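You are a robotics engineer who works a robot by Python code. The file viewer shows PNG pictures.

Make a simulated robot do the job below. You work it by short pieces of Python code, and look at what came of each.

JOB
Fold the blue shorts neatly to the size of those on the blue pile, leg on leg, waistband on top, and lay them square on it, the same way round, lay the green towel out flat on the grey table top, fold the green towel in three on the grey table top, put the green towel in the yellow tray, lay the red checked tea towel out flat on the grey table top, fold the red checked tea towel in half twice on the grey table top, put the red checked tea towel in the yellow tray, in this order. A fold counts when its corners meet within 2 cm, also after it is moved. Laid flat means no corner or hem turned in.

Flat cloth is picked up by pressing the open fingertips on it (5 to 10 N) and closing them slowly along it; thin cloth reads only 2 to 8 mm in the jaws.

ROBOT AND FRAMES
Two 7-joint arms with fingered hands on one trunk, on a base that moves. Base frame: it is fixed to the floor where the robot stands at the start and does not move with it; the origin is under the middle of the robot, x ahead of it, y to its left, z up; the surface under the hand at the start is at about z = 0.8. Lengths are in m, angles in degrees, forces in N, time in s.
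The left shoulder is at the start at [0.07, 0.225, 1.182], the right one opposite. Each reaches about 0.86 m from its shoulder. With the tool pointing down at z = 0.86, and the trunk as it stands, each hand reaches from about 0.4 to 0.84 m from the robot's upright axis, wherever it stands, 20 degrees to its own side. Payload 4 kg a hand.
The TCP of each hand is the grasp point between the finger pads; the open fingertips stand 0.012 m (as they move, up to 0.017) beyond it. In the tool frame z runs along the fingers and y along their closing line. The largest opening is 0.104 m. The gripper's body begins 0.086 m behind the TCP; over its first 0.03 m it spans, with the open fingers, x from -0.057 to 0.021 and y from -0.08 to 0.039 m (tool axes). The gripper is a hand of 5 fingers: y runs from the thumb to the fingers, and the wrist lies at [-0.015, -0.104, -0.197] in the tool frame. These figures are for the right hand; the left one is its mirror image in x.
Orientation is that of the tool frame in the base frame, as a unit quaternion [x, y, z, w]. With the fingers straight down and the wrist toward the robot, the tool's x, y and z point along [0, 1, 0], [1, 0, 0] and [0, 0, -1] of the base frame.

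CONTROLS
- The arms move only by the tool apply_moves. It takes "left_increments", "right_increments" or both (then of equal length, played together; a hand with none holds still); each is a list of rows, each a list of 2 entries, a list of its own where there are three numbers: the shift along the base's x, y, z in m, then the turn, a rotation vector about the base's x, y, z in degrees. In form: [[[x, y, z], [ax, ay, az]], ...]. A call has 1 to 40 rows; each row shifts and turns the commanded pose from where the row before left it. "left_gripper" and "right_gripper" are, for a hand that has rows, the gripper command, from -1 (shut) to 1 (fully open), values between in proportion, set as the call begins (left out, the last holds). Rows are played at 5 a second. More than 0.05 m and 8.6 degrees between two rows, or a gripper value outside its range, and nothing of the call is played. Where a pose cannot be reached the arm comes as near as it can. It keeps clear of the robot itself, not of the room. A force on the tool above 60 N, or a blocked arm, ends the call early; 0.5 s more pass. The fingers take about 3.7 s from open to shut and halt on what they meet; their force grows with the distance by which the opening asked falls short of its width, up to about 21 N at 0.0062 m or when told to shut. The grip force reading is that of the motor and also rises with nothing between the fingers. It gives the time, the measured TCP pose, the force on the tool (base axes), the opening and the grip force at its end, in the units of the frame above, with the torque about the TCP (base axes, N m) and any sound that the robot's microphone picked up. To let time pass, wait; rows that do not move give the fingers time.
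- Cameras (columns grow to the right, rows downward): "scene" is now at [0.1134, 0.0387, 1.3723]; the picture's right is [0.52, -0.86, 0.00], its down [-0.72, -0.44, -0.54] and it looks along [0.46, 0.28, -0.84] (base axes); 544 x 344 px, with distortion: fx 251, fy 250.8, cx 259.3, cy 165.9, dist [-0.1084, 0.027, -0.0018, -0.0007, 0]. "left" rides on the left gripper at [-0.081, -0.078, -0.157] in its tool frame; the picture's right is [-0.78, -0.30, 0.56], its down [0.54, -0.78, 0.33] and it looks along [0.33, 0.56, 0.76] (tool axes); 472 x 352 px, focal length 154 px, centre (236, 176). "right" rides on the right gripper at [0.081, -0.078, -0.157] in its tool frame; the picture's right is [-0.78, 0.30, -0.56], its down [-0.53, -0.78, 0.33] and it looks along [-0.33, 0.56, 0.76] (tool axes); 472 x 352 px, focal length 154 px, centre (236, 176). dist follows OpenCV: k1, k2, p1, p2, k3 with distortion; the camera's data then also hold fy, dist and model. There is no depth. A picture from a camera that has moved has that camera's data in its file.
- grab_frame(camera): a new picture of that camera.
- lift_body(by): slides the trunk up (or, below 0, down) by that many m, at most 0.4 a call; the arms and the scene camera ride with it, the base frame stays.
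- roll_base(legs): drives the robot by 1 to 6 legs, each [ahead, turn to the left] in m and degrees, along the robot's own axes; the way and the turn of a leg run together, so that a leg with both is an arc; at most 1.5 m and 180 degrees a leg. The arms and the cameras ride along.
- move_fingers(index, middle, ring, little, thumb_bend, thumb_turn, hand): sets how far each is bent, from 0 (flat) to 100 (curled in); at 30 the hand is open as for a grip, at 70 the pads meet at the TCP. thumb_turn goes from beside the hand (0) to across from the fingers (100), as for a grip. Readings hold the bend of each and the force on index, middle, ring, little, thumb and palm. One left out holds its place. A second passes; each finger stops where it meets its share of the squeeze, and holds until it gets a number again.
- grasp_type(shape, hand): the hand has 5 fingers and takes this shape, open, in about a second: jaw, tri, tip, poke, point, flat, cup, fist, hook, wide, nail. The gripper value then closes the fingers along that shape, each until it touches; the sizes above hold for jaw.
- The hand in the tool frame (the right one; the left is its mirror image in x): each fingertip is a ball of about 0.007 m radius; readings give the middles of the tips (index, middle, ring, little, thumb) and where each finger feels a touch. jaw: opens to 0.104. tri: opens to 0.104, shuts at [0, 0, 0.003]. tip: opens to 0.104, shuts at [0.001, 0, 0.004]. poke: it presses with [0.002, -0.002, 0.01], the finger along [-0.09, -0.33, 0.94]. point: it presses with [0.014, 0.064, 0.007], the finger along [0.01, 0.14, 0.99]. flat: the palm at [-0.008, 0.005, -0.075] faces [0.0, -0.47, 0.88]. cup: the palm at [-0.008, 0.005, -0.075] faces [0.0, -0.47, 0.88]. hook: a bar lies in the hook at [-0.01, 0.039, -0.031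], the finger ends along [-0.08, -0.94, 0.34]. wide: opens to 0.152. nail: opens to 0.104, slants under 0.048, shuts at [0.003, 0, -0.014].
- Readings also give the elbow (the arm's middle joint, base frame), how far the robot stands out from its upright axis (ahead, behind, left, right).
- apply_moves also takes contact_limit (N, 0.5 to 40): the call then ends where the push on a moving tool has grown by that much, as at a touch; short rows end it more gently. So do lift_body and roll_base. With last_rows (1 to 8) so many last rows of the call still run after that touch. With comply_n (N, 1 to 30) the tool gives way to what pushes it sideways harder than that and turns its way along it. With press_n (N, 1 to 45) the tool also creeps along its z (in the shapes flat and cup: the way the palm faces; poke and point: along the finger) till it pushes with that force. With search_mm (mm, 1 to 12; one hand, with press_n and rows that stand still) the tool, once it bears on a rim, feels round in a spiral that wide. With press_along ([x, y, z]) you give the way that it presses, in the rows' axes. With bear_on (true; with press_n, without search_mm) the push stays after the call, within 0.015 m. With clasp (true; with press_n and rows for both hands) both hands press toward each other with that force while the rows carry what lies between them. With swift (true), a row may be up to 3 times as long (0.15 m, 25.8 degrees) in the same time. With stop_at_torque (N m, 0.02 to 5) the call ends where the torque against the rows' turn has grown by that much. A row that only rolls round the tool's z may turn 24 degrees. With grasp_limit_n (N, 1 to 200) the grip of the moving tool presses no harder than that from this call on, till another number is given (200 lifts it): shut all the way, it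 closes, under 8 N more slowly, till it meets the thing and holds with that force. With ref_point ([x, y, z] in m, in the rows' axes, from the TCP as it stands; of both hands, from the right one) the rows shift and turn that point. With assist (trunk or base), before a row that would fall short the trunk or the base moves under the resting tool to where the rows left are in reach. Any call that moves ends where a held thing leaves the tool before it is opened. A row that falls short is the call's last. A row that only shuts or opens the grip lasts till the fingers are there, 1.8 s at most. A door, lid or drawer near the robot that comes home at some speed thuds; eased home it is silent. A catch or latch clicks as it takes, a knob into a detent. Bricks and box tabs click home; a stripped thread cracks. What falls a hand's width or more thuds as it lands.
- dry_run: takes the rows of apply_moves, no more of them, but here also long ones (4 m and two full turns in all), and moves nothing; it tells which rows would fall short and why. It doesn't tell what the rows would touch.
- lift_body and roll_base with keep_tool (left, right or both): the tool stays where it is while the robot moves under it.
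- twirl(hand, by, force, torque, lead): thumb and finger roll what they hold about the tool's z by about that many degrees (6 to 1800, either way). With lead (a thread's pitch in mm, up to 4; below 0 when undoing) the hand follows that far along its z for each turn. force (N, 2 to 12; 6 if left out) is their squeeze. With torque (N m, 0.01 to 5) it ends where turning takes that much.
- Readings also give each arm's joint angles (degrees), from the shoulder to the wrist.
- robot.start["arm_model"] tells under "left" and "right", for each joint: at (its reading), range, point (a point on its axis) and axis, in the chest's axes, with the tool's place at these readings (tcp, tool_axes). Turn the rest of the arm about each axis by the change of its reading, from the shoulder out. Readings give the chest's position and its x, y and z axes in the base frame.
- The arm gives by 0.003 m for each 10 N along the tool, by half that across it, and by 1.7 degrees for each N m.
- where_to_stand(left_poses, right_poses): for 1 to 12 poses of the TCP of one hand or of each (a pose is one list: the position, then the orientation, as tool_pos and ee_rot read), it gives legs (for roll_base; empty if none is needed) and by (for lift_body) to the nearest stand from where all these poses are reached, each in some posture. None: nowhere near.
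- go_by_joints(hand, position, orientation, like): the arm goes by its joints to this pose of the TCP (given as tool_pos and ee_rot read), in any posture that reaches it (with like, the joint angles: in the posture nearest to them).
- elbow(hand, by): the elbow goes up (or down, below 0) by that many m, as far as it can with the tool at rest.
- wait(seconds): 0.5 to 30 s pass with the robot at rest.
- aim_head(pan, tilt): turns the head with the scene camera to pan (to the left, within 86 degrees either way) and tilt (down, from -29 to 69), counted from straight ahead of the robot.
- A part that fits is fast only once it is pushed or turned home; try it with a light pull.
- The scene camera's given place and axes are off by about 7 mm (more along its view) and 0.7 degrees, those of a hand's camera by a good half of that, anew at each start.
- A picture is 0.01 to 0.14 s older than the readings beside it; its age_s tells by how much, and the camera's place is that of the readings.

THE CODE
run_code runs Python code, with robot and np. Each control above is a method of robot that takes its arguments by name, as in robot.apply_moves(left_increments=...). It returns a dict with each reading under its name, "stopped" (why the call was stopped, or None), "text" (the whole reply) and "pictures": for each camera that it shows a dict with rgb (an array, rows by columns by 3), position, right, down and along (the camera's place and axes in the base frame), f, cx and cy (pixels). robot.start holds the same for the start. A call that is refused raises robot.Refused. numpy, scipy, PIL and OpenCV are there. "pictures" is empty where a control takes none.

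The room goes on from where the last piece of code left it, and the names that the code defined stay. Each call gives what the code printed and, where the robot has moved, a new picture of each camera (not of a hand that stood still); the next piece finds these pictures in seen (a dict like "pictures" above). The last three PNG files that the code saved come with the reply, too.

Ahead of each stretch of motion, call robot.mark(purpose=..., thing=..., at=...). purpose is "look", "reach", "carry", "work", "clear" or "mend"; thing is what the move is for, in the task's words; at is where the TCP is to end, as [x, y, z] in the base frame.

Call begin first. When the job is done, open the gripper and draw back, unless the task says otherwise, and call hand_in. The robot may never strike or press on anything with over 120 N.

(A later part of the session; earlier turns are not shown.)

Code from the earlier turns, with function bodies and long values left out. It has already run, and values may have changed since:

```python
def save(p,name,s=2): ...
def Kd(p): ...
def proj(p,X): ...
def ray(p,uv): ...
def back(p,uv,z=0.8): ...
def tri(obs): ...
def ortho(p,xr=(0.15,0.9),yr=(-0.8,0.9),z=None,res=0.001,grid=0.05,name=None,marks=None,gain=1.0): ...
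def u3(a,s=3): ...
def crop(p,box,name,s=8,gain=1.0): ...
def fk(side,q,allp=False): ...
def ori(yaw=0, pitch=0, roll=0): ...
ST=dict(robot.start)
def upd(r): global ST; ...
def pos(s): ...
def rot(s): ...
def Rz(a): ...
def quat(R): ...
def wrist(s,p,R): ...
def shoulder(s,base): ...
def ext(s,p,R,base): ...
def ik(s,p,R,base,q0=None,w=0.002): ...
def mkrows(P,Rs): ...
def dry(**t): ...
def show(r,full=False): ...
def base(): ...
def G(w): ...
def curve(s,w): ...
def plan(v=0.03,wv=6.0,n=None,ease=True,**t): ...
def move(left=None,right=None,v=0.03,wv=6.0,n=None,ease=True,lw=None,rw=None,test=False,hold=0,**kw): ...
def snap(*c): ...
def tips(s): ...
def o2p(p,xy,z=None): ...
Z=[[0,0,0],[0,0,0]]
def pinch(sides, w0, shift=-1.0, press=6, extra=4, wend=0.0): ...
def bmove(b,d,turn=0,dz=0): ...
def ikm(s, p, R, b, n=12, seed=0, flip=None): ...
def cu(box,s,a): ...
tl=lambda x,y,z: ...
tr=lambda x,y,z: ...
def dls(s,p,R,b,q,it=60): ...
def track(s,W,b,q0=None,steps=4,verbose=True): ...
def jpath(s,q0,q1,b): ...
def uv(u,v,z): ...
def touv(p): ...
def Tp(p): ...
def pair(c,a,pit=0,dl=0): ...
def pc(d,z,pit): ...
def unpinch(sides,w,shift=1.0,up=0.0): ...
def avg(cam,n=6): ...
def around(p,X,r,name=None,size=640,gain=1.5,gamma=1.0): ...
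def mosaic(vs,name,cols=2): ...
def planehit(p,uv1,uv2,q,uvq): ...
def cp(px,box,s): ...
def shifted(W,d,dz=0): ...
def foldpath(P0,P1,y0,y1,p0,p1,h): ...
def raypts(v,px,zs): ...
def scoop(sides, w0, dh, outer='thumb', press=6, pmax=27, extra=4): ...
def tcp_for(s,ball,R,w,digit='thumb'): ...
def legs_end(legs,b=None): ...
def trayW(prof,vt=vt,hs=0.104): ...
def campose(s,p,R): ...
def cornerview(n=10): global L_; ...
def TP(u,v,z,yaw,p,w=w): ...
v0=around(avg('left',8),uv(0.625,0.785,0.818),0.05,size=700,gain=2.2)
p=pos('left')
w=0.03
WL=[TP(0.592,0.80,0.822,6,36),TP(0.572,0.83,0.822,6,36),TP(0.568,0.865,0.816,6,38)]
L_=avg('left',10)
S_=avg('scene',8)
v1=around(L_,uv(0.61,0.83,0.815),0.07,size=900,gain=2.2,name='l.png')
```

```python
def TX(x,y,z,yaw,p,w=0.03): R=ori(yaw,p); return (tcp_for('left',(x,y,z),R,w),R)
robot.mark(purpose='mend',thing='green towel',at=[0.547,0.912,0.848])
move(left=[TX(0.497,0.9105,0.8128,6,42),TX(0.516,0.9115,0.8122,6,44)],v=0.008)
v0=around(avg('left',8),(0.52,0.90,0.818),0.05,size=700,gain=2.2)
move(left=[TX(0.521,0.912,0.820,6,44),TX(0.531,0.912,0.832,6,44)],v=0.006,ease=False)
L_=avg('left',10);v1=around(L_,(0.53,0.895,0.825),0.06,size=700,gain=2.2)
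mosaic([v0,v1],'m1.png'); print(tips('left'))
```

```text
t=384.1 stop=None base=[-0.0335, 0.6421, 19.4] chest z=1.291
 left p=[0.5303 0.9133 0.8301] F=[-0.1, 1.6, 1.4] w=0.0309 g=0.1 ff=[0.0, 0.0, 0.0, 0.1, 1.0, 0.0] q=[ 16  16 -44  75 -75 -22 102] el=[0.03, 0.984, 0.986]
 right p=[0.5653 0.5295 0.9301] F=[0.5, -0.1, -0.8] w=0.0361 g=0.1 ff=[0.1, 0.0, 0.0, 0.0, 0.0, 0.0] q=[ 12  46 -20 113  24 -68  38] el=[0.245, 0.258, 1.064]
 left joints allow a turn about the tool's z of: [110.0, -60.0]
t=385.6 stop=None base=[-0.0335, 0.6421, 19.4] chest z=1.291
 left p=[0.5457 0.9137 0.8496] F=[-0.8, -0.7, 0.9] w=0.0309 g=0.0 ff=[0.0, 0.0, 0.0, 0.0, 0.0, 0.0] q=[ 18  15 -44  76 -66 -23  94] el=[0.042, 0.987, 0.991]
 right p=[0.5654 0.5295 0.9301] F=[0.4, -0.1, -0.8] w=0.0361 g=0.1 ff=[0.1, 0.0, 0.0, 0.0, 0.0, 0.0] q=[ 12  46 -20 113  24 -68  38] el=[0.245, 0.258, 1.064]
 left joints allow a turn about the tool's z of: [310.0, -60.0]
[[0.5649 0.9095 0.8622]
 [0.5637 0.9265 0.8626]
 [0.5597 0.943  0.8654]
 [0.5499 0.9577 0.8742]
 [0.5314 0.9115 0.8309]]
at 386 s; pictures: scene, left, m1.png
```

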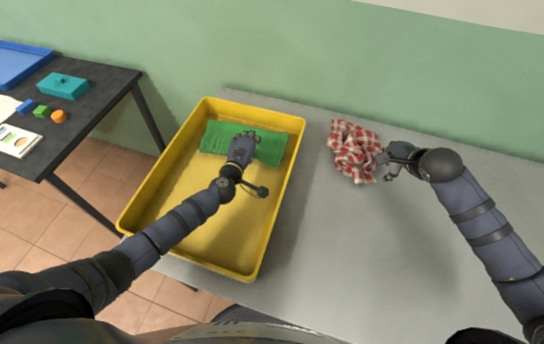

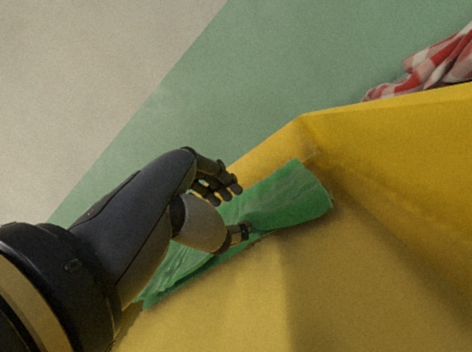

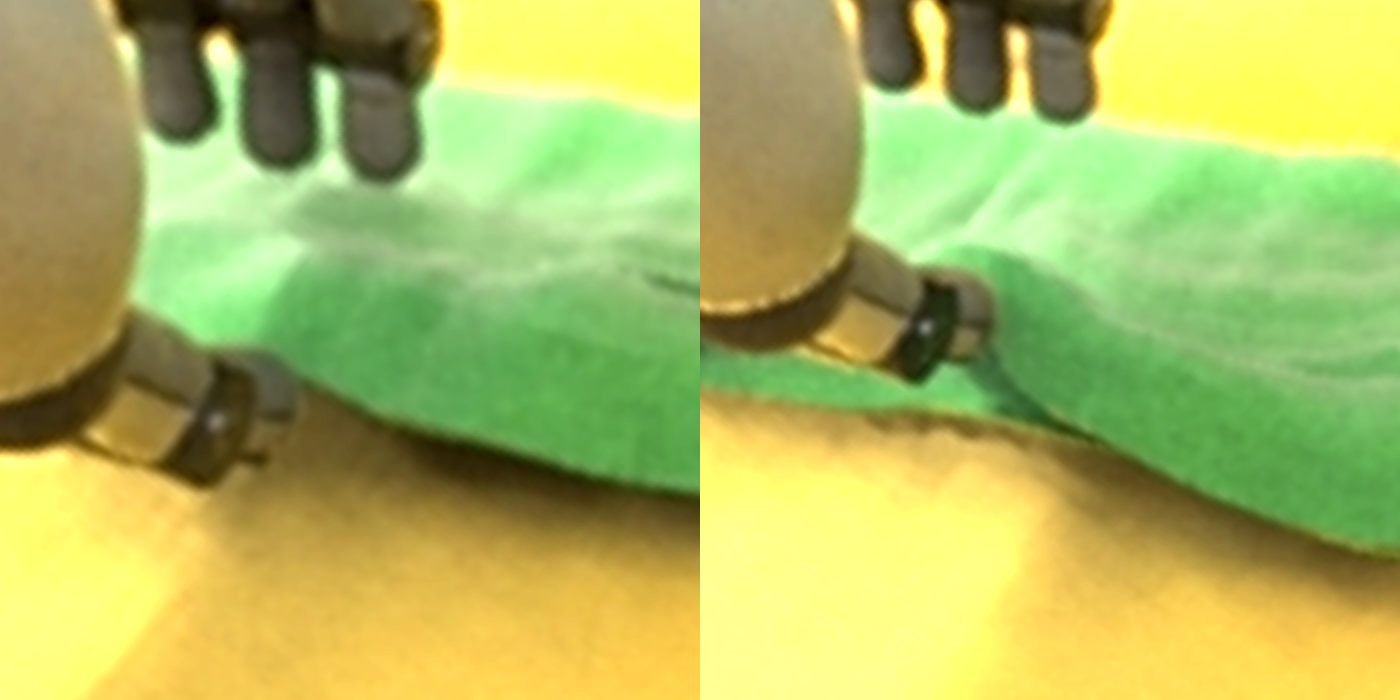

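```python
y=rot('left')[:,1]; d=(-y*0.0125/5+np.array([0.0006,0,0])).tolist()
show(robot.apply_moves(left_increments=[[d,[0,0,0]]]*5+[Z]*4,left_gripper=-1))
v0=around(avg('left',8),(0.535,0.88,0.825),0.07,size=700,gain=2.2)
p=pos('left')
if ST['left_grip_force']>15:
    move(left=[(p+np.array([0.014,0.0,0.022]),ori(6,42))],v=0.008,ease=False,hold=1)
L_=avg('left',10);v1=around(L_,(0.535,0.88,0.825),0.07,size=700,gain=2.2)
mosaic([v0,v1],'m1.png')
ortho(L_,name='ol.png',xr=(0.46,0.66),yr=(0.8,1.0),res=0.0003,gain=2.0,z=0.811,grid=0.02,marks=tips('left'))
```

```text
t=387.8 stop=None base=[-0.0335, 0.6421, 19.4] chest z=1.292
 left p=[0.5394 0.9126 0.8408] F=[-0.1, -0.9, 0.9] w=0.0000 g=21.2 ff=[0.0, 0.1, 0.0, 0.1, 0.0, 0.1] q=[ 18  16 -44  75 -70 -23  98] el=[0.037, 0.986, 0.99]
 right p=[0.5654 0.5295 0.9301] F=[0.7, -0.1, -0.6] w=0.0361 g=0.1 ff=[0.0, 0.1, 0.1, 0.0, 0.1, 0.0] q=[ 12  46 -20 113  23 -68  38] el=[0.245, 0.258, 1.064]
 left joints allow a turn about the tool's z of: [310.0, -60.0]
t=389.9 stop=None base=[-0.0335, 0.6421, 19.4] chest z=1.292
 left p=[0.5538 0.9121 0.8632] F=[-0.4, 1.0, -0.9] w=0.0000 g=3.3 ff=[0.0, 0.0, 0.1, 0.0, 0.0, 0.0] q=[ 22  17 -47  78 -54 -25  85] el=[0.053, 0.998, 0.999]
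 right p=[0.5654 0.5295 0.9301] F=[0.6, -0.2, -0.7] w=0.0361 g=0.1 ff=[0.0, 0.0, 0.1, 0.1, 0.0, 0.0] q=[ 12  46 -20 113  23 -68  38] el=[0.245, 0.258, 1.064]
 left joints allow a turn about the tool's z of: [310.0, -60.0]
at 390 s; pictures: scene, left, m1.png, ol.png
```

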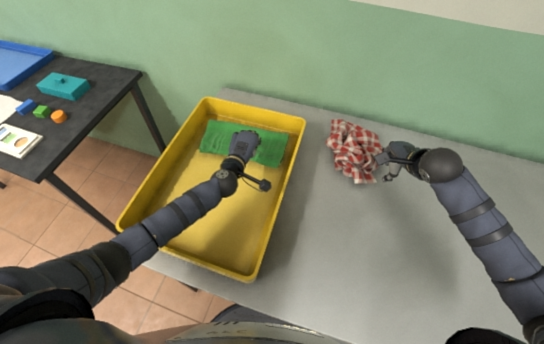

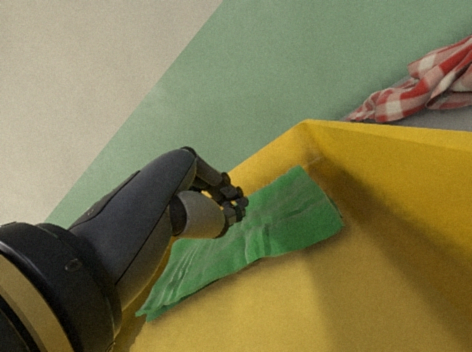

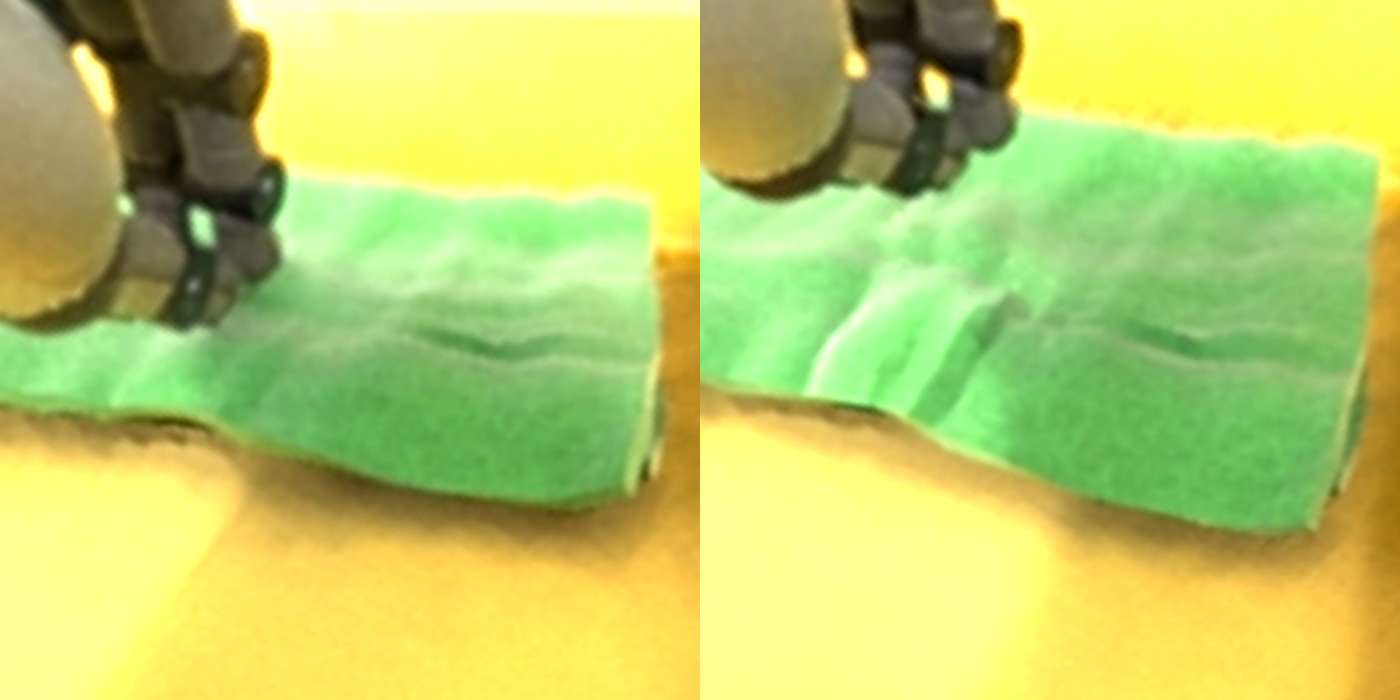

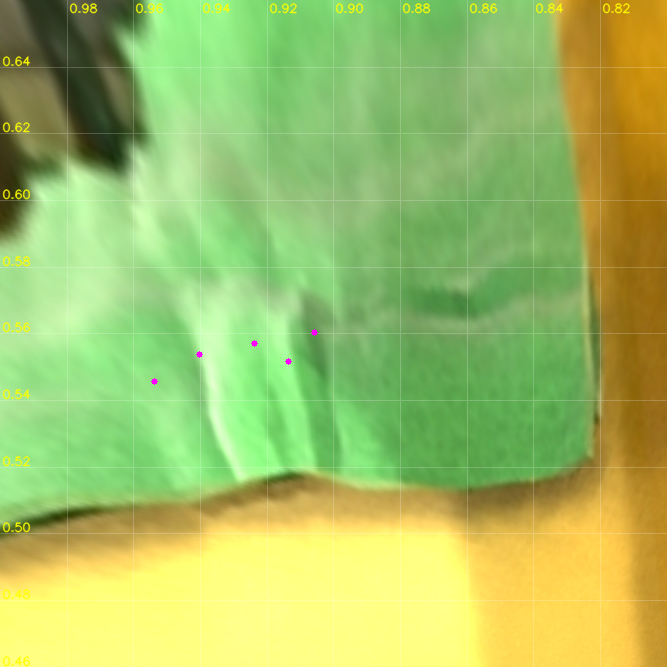

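```python
WL=[TX(0.515,0.912,0.85,6,30),TX(0.497,0.9125,0.83,6,18),TX(0.501,0.9125,0.8128,6,17)]
WL2=[TX(0.514,0.9128,0.8122,6,17),TX(0.518,0.913,0.8135,6,34),TX(0.524,0.913,0.8195,6,50),TX(0.540,0.913,0.831,6,52)]
tx=move(left=WL+WL2,v=0.012,test=True)
if 'every row' in tx:
    robot.mark(purpose='mend',thing='green towel',at=list(WL2[-1][0]))
    move(left=WL,v=0.012,lw=0.03)
    v0=around(avg('left',8),(0.52,0.90,0.818),0.05,size=700,gain=2.2,name='l.png')
    ortho(avg('left',8),name='ol.png',xr=(0.46,0.60),yr=(0.8,1.0),res=0.0003,gain=2.0,z=0.815,grid=0.02,marks=tips('left'))
```

```text
17 rows: every row is in reach
t=391.9 stop=None base=[-0.0335, 0.6421, 19.4] chest z=1.292
 left p=[0.5209 0.915  0.8228] F=[0.5, 0.1, 2.1] w=0.0312 g=0.0 ff=[0.0, 0.0, 0.0, 0.0, 1.7, 0.0] q=[ 35  24 -63  81  -3 -42  59] el=[0.09, 1.051, 1.043]
 right p=[0.5651 0.5294 0.9303] F=[0.8, 0.0, -0.8] w=0.0361 g=0.1 ff=[0.0, 0.0, 0.0, 0.0, 0.1, 0.0] q=[ 12  46 -20 113  23 -68  38] el=[0.245, 0.258, 1.065]
 left joints allow a turn about the tool's z of: [130.0, -90.0]
at 392 s; pictures: scene, left, l.png, ol.png
```

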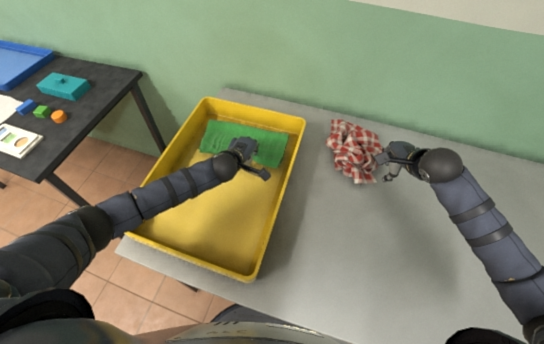

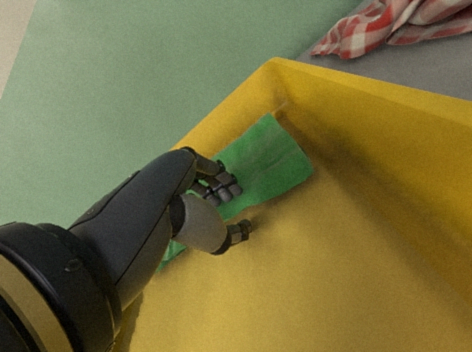

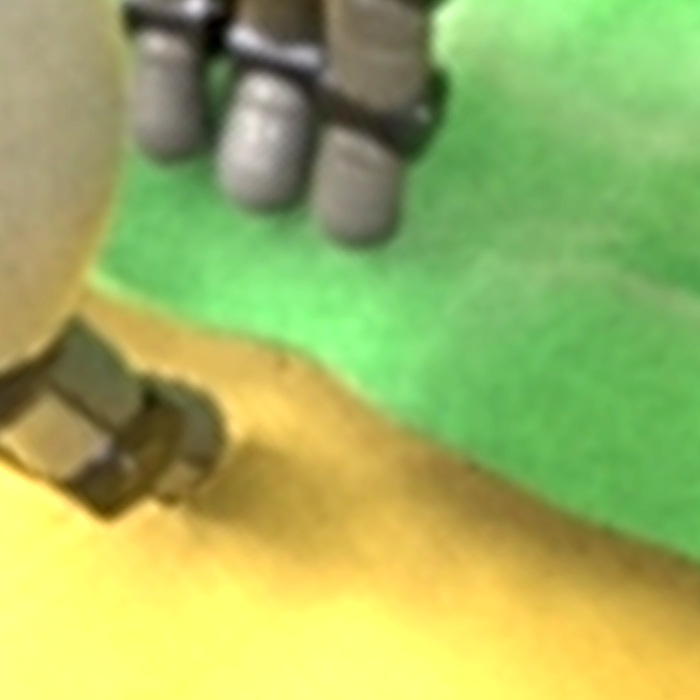

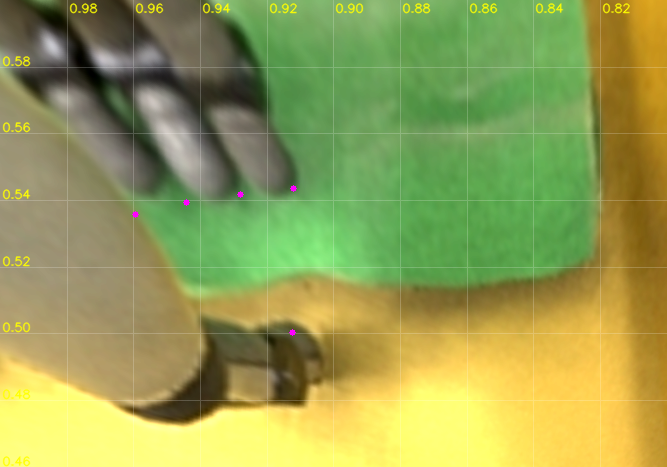

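```python
WL2=[TX(0.508,0.9115,0.8124,6,21),TX(0.516,0.9115,0.8122,6,23),TX(0.519,0.9115,0.8135,6,38),TX(0.523,0.9115,0.819,6,52)]
move(left=WL2,v=0.006,wv=5)
v0=around(avg('left',8),(0.525,0.90,0.82),0.05,size=700,gain=2.2)
move(left=[TX(0.539,0.912,0.830,6,55)],v=0.006,ease=False)
L_=avg('left',10);v1=around(L_,(0.535,0.895,0.825),0.06,size=700,gain=2.2)
mosaic([v0,v1],'m1.png'); print(tips('left'))
```

```text
t=394.8 stop=None base=[-0.0335, 0.6421, 19.4] chest z=1.291
 left p=[0.5356 0.9131 0.8379] F=[-0.3, -0.3, 1.2] w=0.0312 g=0.2 ff=[0.0, 0.1, 0.1, 0.0, 0.0, 0.0] q=[  17   15  -45   70 -100  -27  127] el=[0.034, 0.979, 0.986]
 right p=[0.5654 0.5295 0.9302] F=[0.7, 0.6, -1.0] w=0.0361 g=0.0 ff=[0.1, 0.1, 0.0, 0.0, 0.0, 0.0] q=[ 12  46 -20 113  24 -68  38] el=[0.245, 0.258, 1.064]
 left joints allow a turn about the tool's z of: [130.0, -50.0]
t=395.9 stop=None base=[-0.0335, 0.6421, 19.4] chest z=1.291
 left p=[0.5496 0.9127 0.8494] F=[0.8, 1.1, 0.4] w=0.0312 g=0.0 ff=[0.1, 0.0, 0.1, 0.0, 0.0, 0.0] q=[  20   14  -48   67 -104  -30  132] el=[0.049, 0.982, 0.991]
 right p=[0.5655 0.5296 0.93  ] F=[0.7, 0.6, -1.1] w=0.0361 g=0.1 ff=[0.0, 0.0, 0.1, 0.0, 0.1, 0.1] q=[ 12  46 -20 113  24 -68  38] el=[0.245, 0.258, 1.064]
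 left joints allow a turn about the tool's z of: [130.0, -60.0]
[[0.5658 0.9091 0.8652]
 [0.5643 0.9251 0.8653]
 [0.5599 0.9411 0.8676]
 [0.5492 0.9555 0.8759]
 [0.5396 0.9113 0.8285]]
at 396 s; pictures: scene, left, m1.png
```

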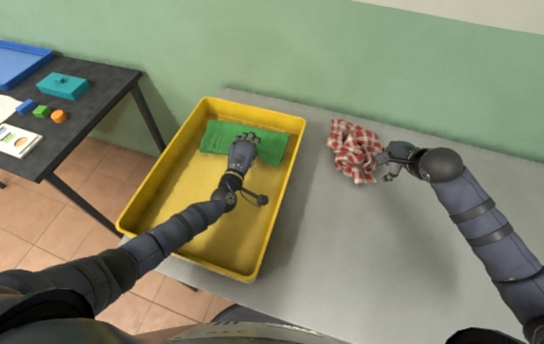

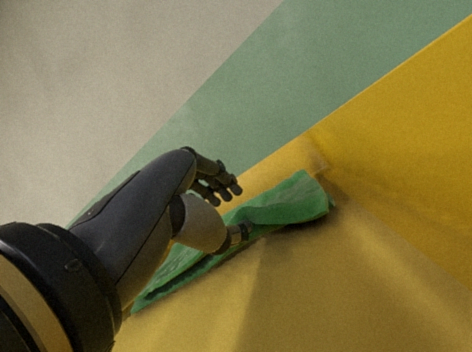

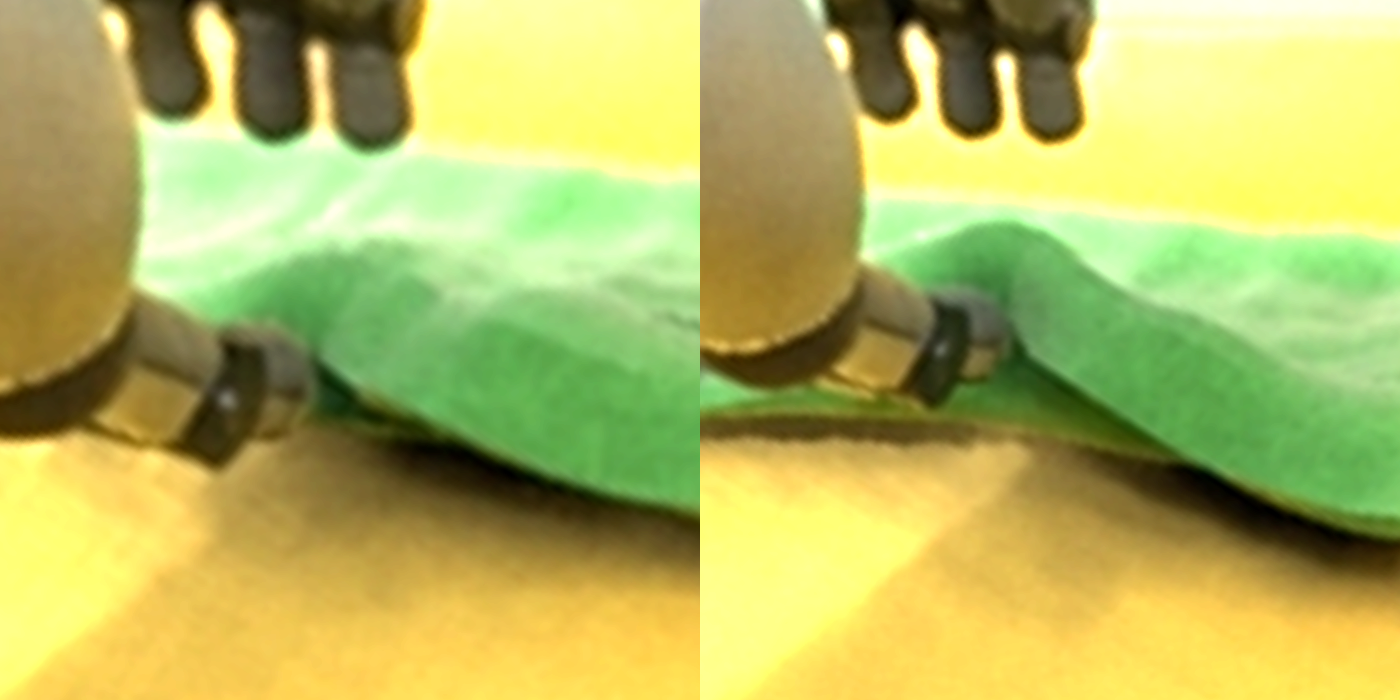

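```python
WL=[TX(0.541,0.912,0.829,6,32),TX(0.543,0.912,0.8275,6,6)]
robot.mark(purpose='mend',thing='green towel',at=list(WL[-1][0]))
move(left=WL,v=0.008,wv=6,lw=0.032)
v0=around(avg('left',8),(0.555,0.90,0.828),0.06,size=700,gain=2.2,name='l.png'); print(tips('left'))
```

```text
t=398.5 stop=None base=[-0.0335, 0.6421, 19.4] chest z=1.291
 left p=[0.5642 0.9149 0.8319] F=[0.7, 0.2, 1.5] w=0.0328 g=0.1 ff=[0.0, 0.0, 0.1, 0.1, 0.0, 0.1] q=[ 46  16 -64  67  20 -47  42] el=[0.155, 1.028, 1.073]
 right p=[0.5654 0.5295 0.9301] F=[1.0, 0.6, -0.9] w=0.0361 g=0.1 ff=[0.0, 0.0, 0.0, 0.0, 0.1, 0.0] q=[ 12  46 -20 113  23 -68  38] el=[0.245, 0.258, 1.064]
 left joints allow a turn about the tool's z of: [30.0, -80.0]
[[0.5869 0.9119 0.8303]
 [0.5859 0.9286 0.8306]
 [0.5844 0.9451 0.8346]
 [0.5845 0.9597 0.8465]
 [0.5411 0.9126 0.8269]]
at 399 s; pictures: scene, left, l.png
```

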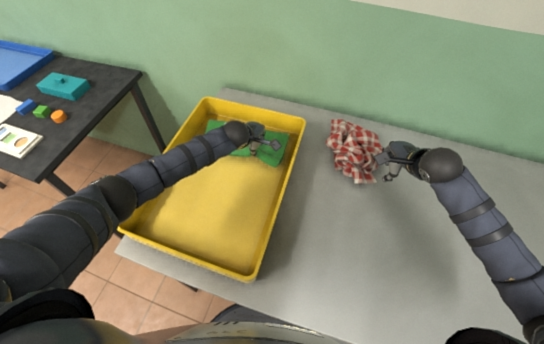

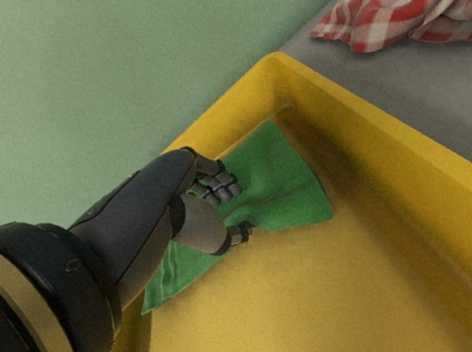

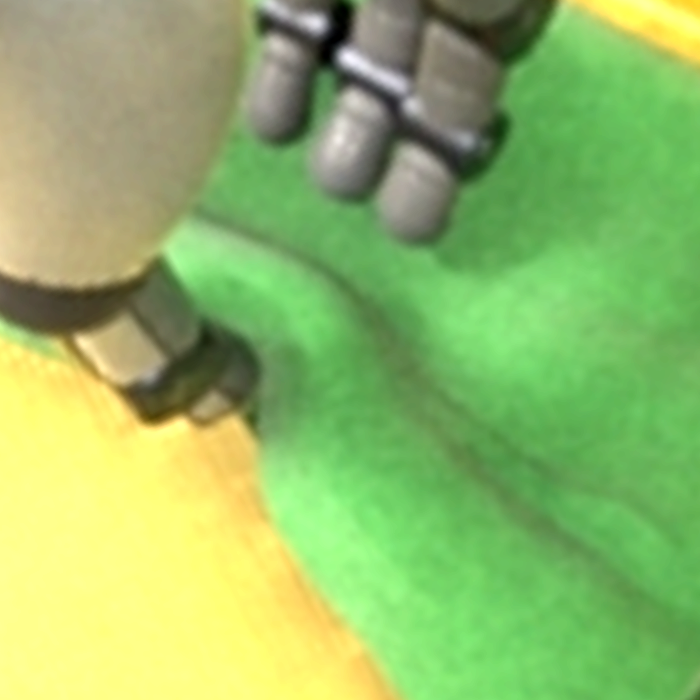

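```python
L_=avg('left',14);S_=avg('scene',8)
ortho(L_,name='ol.png',xr=(0.46,0.70),yr=(0.8,1.16),res=0.0004,gain=2.0,z=0.811,grid=0.02,marks=tips('left'))
around(L_,(0.535,0.90,0.818),0.035,size=800,gain=2.2,name='l.png')
around(L_,(0.54,0.83,0.815),0.035,size=800,gain=2.2,name='l2.png')
```

```text
at 399 s; pictures: ol.png, l.png, l2.png
```

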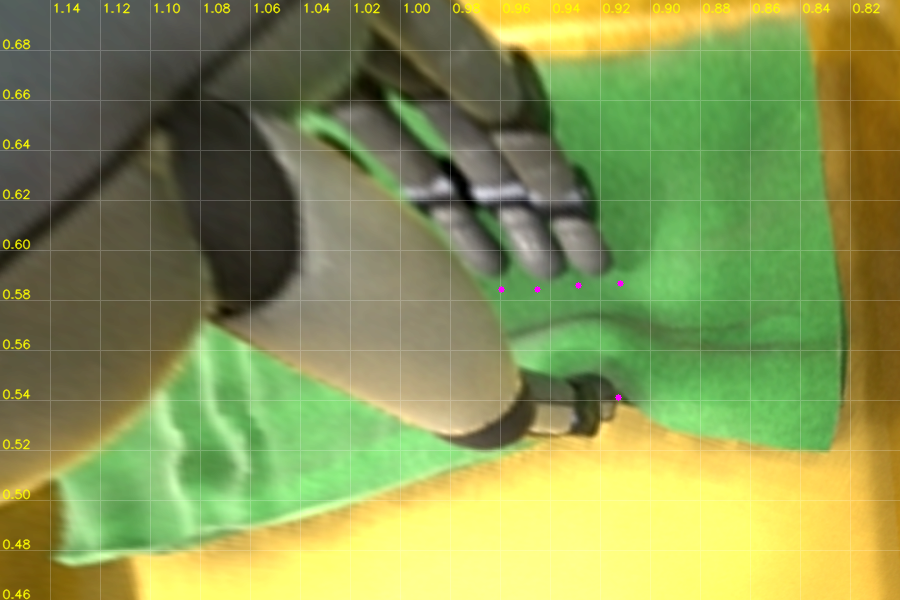

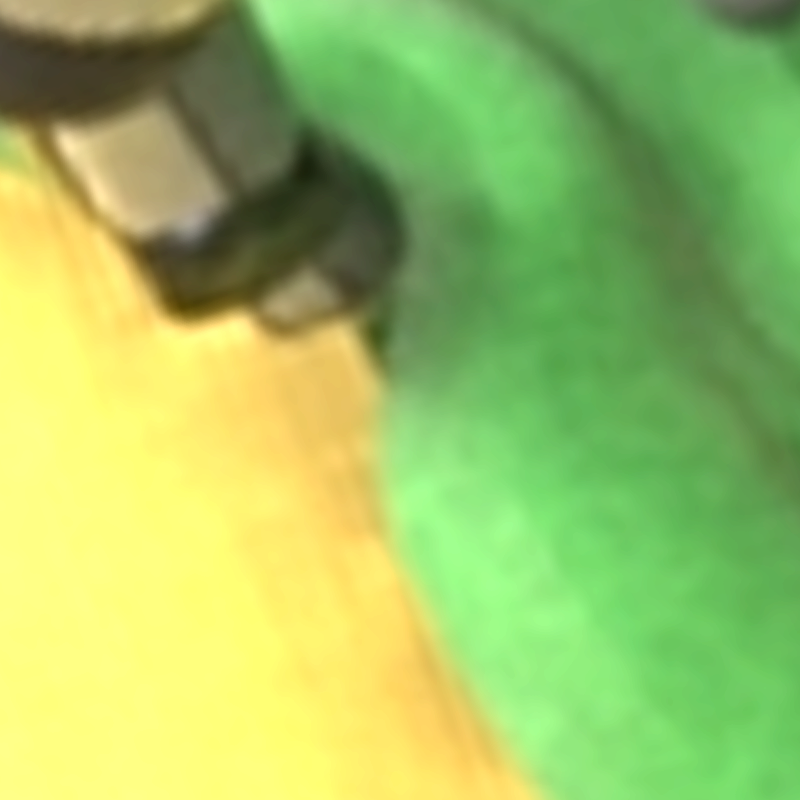

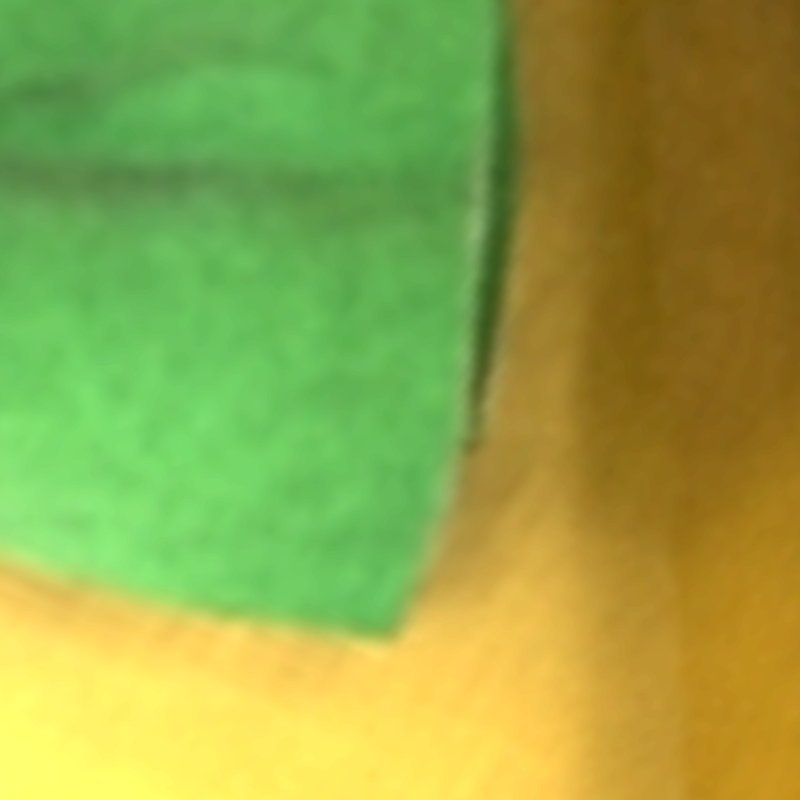

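```python
rows=[[[-0.0008,0,0.0005],[0,0,0]]]*6+[Z]*4
show(robot.apply_moves(left_increments=rows,left_gripper=-1))
v0=around(avg('left',8),(0.555,0.895,0.828),0.07,size=700,gain=2.2)
p=pos('left')
move(left=[(p+np.array([0.008,0.0,0.025]),ori(6,20))],v=0.008,wv=4,ease=False,hold=1)
L_=avg('left',10);v1=around(L_,(0.555,0.885,0.828),0.07,size=700,gain=2.2)
mosaic([v0,v1],'m1.png')
```

```text
t=402.5 stop=None base=[-0.0335, 0.6421, 19.4] chest z=1.291
 left p=[0.56   0.9143 0.8345] F=[1.0, 1.0, 1.0] w=0.0000 g=20.6 ff=[0.0, 0.1, 0.1, 0.1, 0.0, 0.1] q=[ 45  17 -64  69  19 -48  43] el=[0.151, 1.031, 1.072]
 right p=[0.5654 0.5295 0.9301] F=[0.8, 0.8, -1.0] w=0.0361 g=0.0 ff=[0.0, 0.0, 0.0, 0.0, 0.1, 0.0] q=[ 12  46 -20 113  23 -68  38] el=[0.245, 0.258, 1.064]
 left joints allow a turn about the tool's z of: [80.0, -80.0]
t=403.9 stop=None base=[-0.0335, 0.6421, 19.4] chest z=1.291
 left p=[0.5685 0.9142 0.8605] F=[0.5, 0.5, 0.4] w=0.0000 g=20.8 ff=[0.0, 0.0, 0.0, 0.0, 0.0, 0.0] q=[ 38  20 -59  77  -1 -41  54] el=[0.119, 1.036, 1.05]
 right p=[0.5655 0.5295 0.9301] F=[0.7, 0.8, -1.0] w=0.0361 g=0.1 ff=[0.0, 0.1, 0.0, 0.0, 0.0, 0.0] q=[ 12  46 -20 113  23 -68  38] el=[0.245, 0.258, 1.064]
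 left joints allow a turn about the tool's z of: [40.0, -90.0]
at 404 s; pictures: scene, left, m1.png
```

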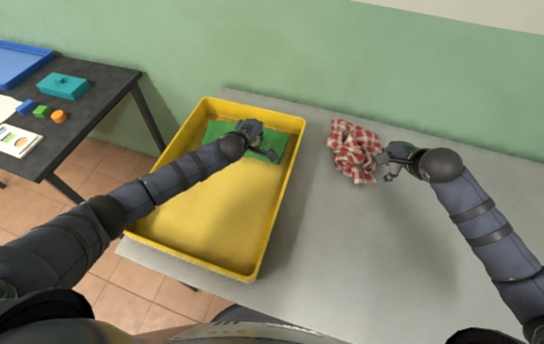

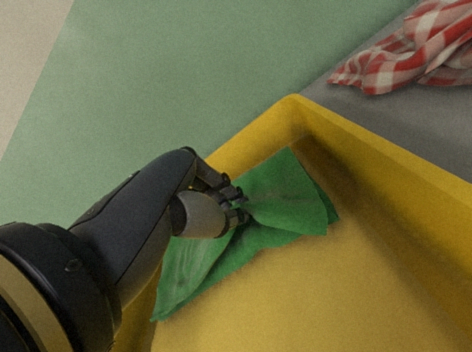

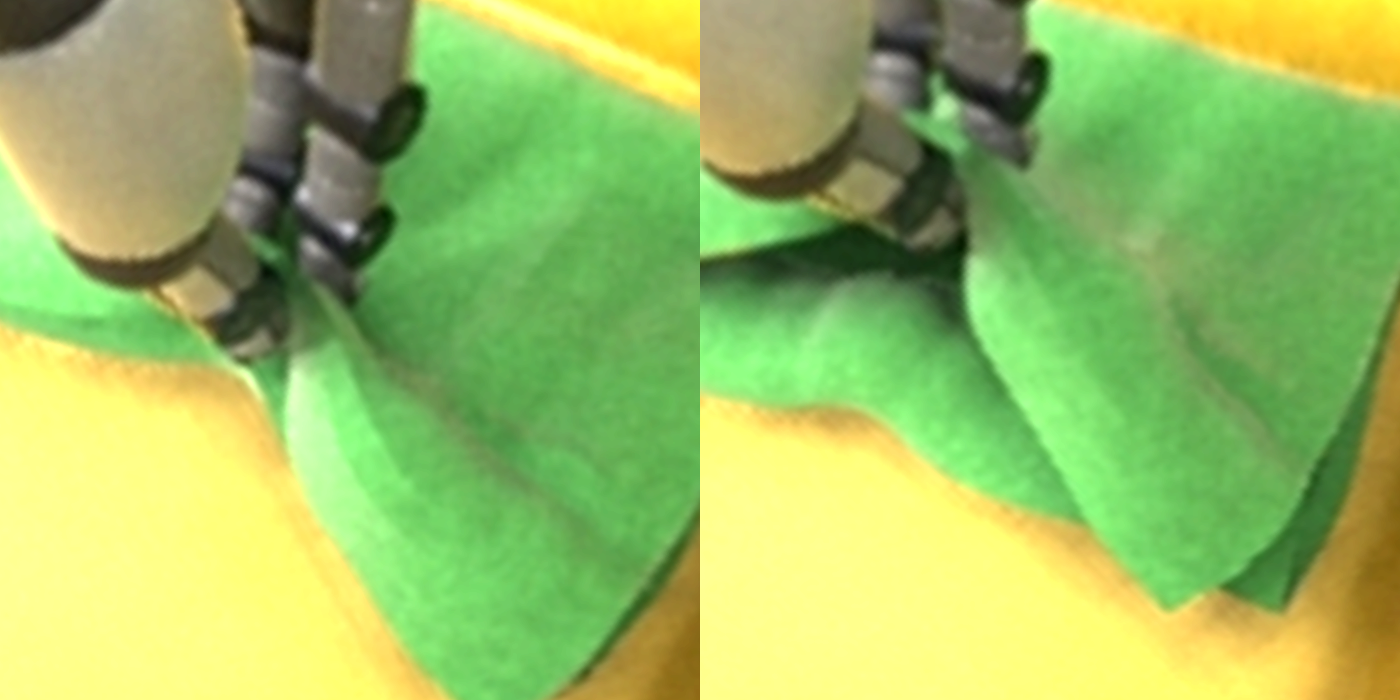

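```python
move(left=[((0.592,0.908,0.874),ori(2,24))],v=0.008,wv=4,hold=1)
L_=avg('left',10);v1=around(L_,(0.565,0.865,0.828),0.07,size=700,gain=2.2)
S_=avg('scene',8)
mosaic([v1,around(S_,uv(0.68,0.88,0.82),0.19,size=700,gain=1.3)],'m1.png')
ortho(L_,name='ol.png',xr=(0.46,0.72),yr=(0.8,1.16),res=0.0004,gain=2.0,z=0.813,grid=0.02,marks=tips('left'))
```

```text
t=405.4 stop=None base=[-0.0335, 0.6421, 19.4] chest z=1.291
 left p=[0.5913 0.9083 0.8731] F=[1.2, -0.2, -0.3] w=0.0000 g=21.3 ff=[0.0, 0.0, 0.0, 0.0, 0.1, 0.1] q=[ 40  18 -60  73  -1 -35  52] el=[0.131, 1.031, 1.055]
 right p=[0.5654 0.5295 0.9301] F=[0.6, 0.8, -0.9] w=0.0361 g=0.1 ff=[0.0, 0.1, 0.1, 0.1, 0.0, 0.0] q=[ 12  46 -20 113  23 -68  38] el=[0.245, 0.258, 1.064]
 left joints allow a turn about the tool's z of: [100.0, -80.0]
at 406 s; pictures: scene, left, m1.png, ol.png
```

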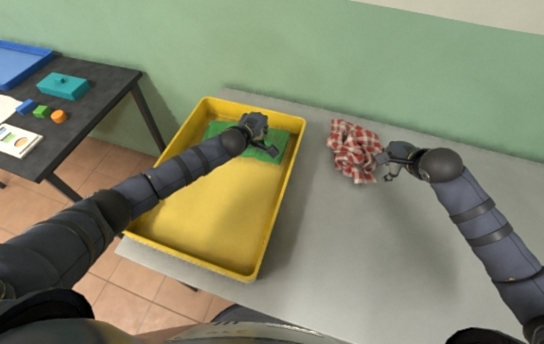

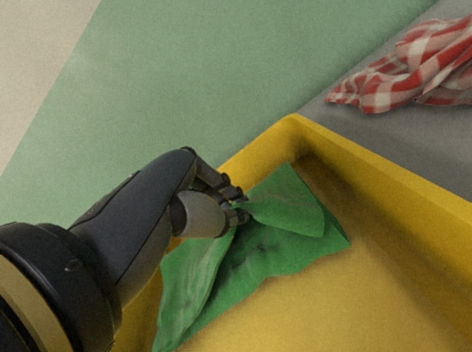

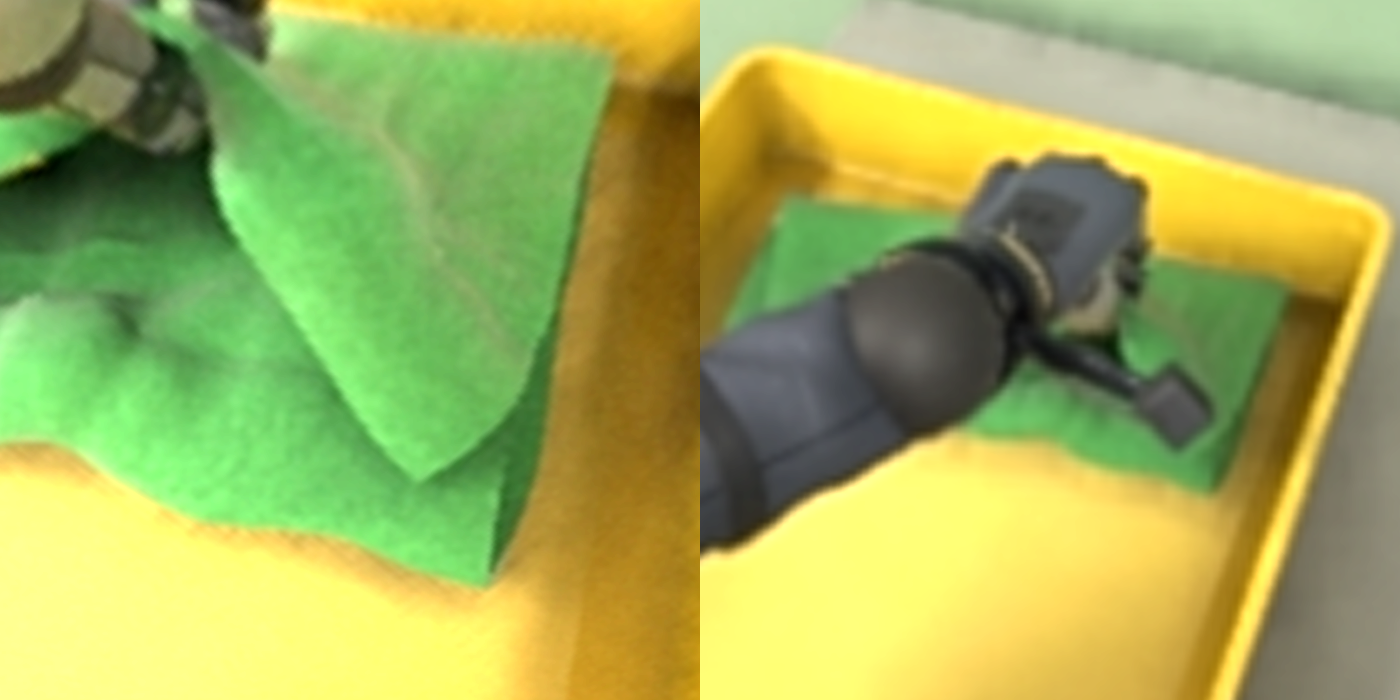

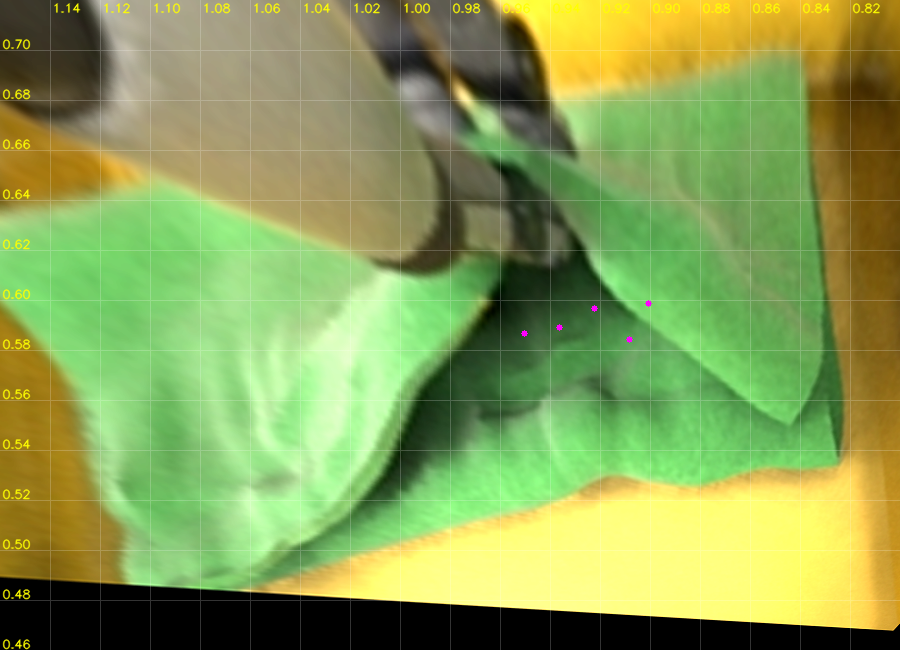

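```python
move(left=[((0.586,0.909,0.853),ori(2,24)),((0.579,0.911,0.836),ori(3,26))],v=0.007,wv=4,hold=1)
L_=avg('left',10);v1=around(L_,(0.555,0.865,0.825),0.06,size=700,gain=2.2,name='l.png')
ortho(L_,name='ol.png',xr=(0.46,0.72),yr=(0.8,1.16),res=0.0004,gain=2.0,z=0.815,grid=0.02,marks=tips('left'))
```

```text
t=407.6 stop=None base=[-0.0335, 0.6421, 19.4] chest z=1.291
 left p=[0.5794 0.9115 0.8365] F=[0.9, -0.5, 0.4] w=0.0000 g=21.1 ff=[0.0, 0.1, 0.0, 0.1, 0.0, 0.0] q=[ 35  17 -57  70 -12 -29  58] el=[0.111, 1.019, 1.034]
 right p=[0.5654 0.5295 0.9301] F=[0.6, 0.6, -0.9] w=0.0361 g=0.0 ff=[0.0, 0.0, 0.0, 0.0, 0.1, 0.0] q=[ 12  46 -20 113  24 -68  38] el=[0.245, 0.258, 1.064]
 left joints allow a turn about the tool's z of: [110.0, -60.0]
at 408 s; pictures: scene, left, l.png, ol.png
```

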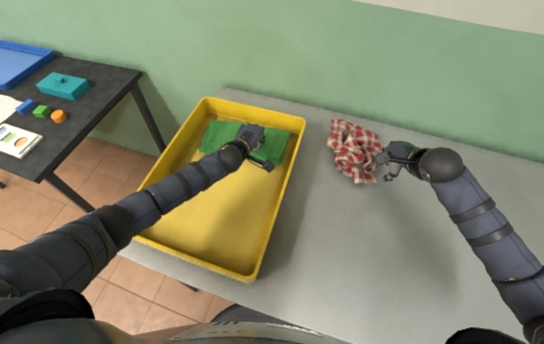

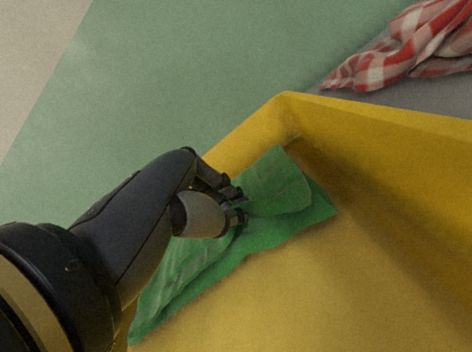

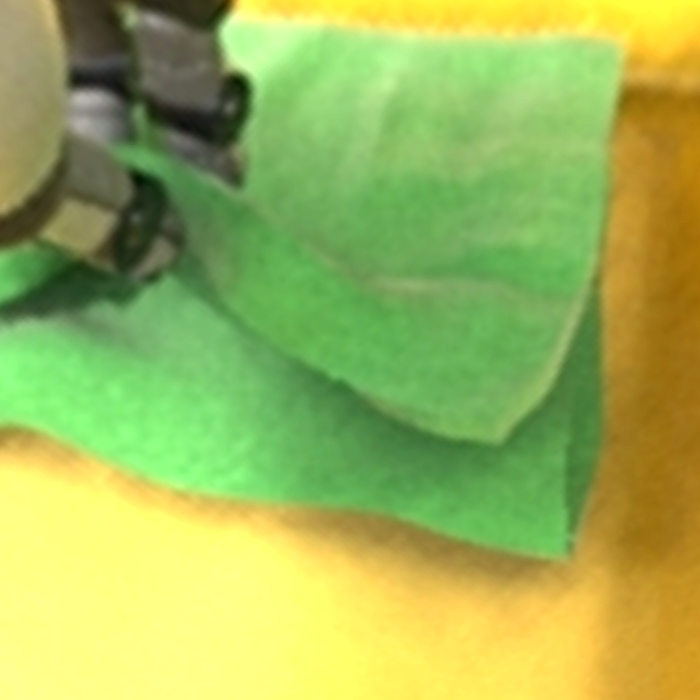

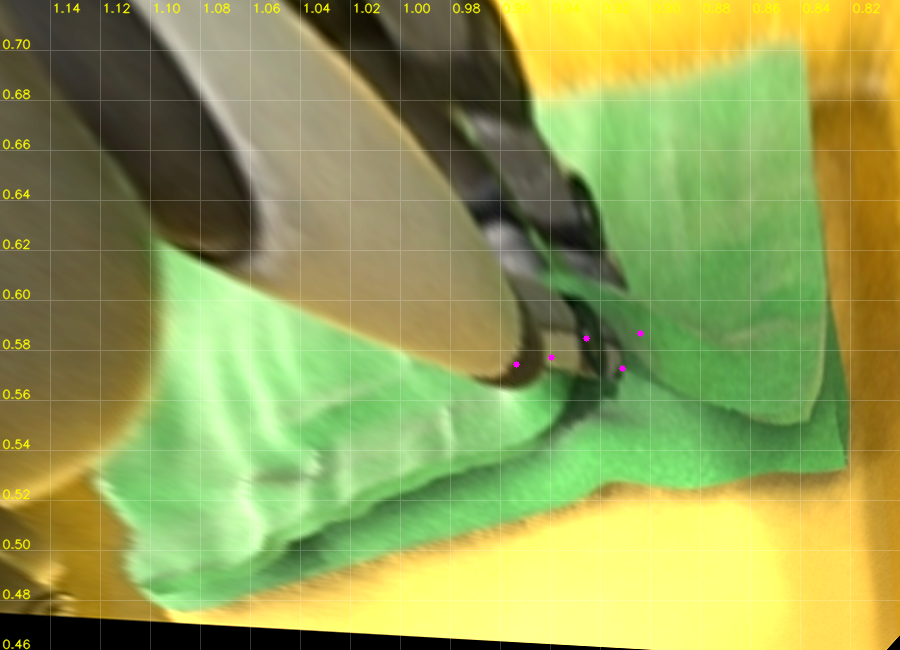

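```python
move(left=[((0.576,0.9045,0.835),ori(3,24))],v=0.004,wv=4,ease=False)
robot.mark(purpose='clear',thing='green towel',at=[0.53,0.885,0.885])
rows=[[[-0.0028,0,0.0016],[0,0,0]]]*6
show(robot.apply_moves(left_increments=rows,left_gripper=G(0.034)))
move(left=[((0.540,0.90,0.856),ori(5,18)),((0.535,0.872,0.885),ori(6,8))],v=0.012)
L_=avg('left',12);S_=avg('scene',8)
v1=around(L_,(0.545,0.84,0.818),0.05,size=700,gain=2.2); v2=around(L_,(0.50,1.09,0.818),0.05,size=700,gain=2.2)
mosaic([v1,v2],'m1.png')
ortho(L_,name='ol.png',xr=(0.46,0.72),yr=(0.8,1.16),res=0.0004,gain=2.0,z=0.817,grid=0.02)
ortho(S_,name='s.png',xr=(0.46,0.72),yr=(0.78,1.18),res=0.0005,gain=1.3,z=0.817,grid=0.02)
```

```text
t=408.3 stop=None base=[-0.0335, 0.6421, 19.4] chest z=1.291
 left p=[0.5758 0.9044 0.8345] F=[0.4, 0.2, 0.7] w=0.0000 g=21.7 ff=[0.0, 0.0, 0.0, 0.1, 0.1, 0.0] q=[ 36  17 -58  70  -9 -32  56] el=[0.116, 1.017, 1.036]
 right p=[0.5654 0.5296 0.9301] F=[0.6, 0.7, -0.9] w=0.0361 g=0.1 ff=[0.1, 0.0, 0.1, 0.0, 0.0, 0.0] q=[ 12  46 -20 113  24 -68  38] el=[0.245, 0.258, 1.064]
 left joints allow a turn about the tool's z of: [100.0, -70.0]
t=409.9 stop=None base=[-0.0335, 0.6421, 19.4] chest z=1.291
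 left p=[0.5587 0.9039 0.844 ] F=[0.2, 2.6, 1.4] w=0.0346 g=0.1 ff=[0.1, 0.1, 0.1, 0.0, 0.1, 0.0] q=[ 34  19 -58  77  -8 -35  56] el=[0.1009, 1.029, 1.034]
 right p=[0.5653 0.5296 0.9302] F=[0.6, 0.8, -0.9] w=0.0361 g=0.2 ff=[0.1, 0.1, 0.0, 0.0, 0.1, 0.1] q=[ 12  46 -20 113  24 -68  38] el=[0.245, 0.258, 1.064]
 left joints allow a turn about the tool's z of: [130.0, -70.0]
t=411.7 stop=None base=[-0.0335, 0.6421, 19.4] chest z=1.291
 left p=[0.5348 0.8713 0.8845] F=[-0.3, 2.0, 0.9] w=0.0346 g=0.0 ff=[0.1, 0.0, 0.0, 0.0, 0.0, 0.0] q=[ 43  18 -62  85  14 -60  48] el=[0.139, 1.035, 1.064]
 right p=[0.5654 0.5294 0.93  ] F=[0.6, 0.8, -0.9] w=0.0361 g=0.1 ff=[0.0, 0.0, 0.0, 0.0, 0.0, 0.0] q=[ 12  46 -20 113  23 -68  38] el=[0.245, 0.258, 1.064]
 left joints allow a turn about the tool's z of: [110.0, -90.0]
at 412 s; pictures: scene, left, m1.png, ol.png, s.png
```

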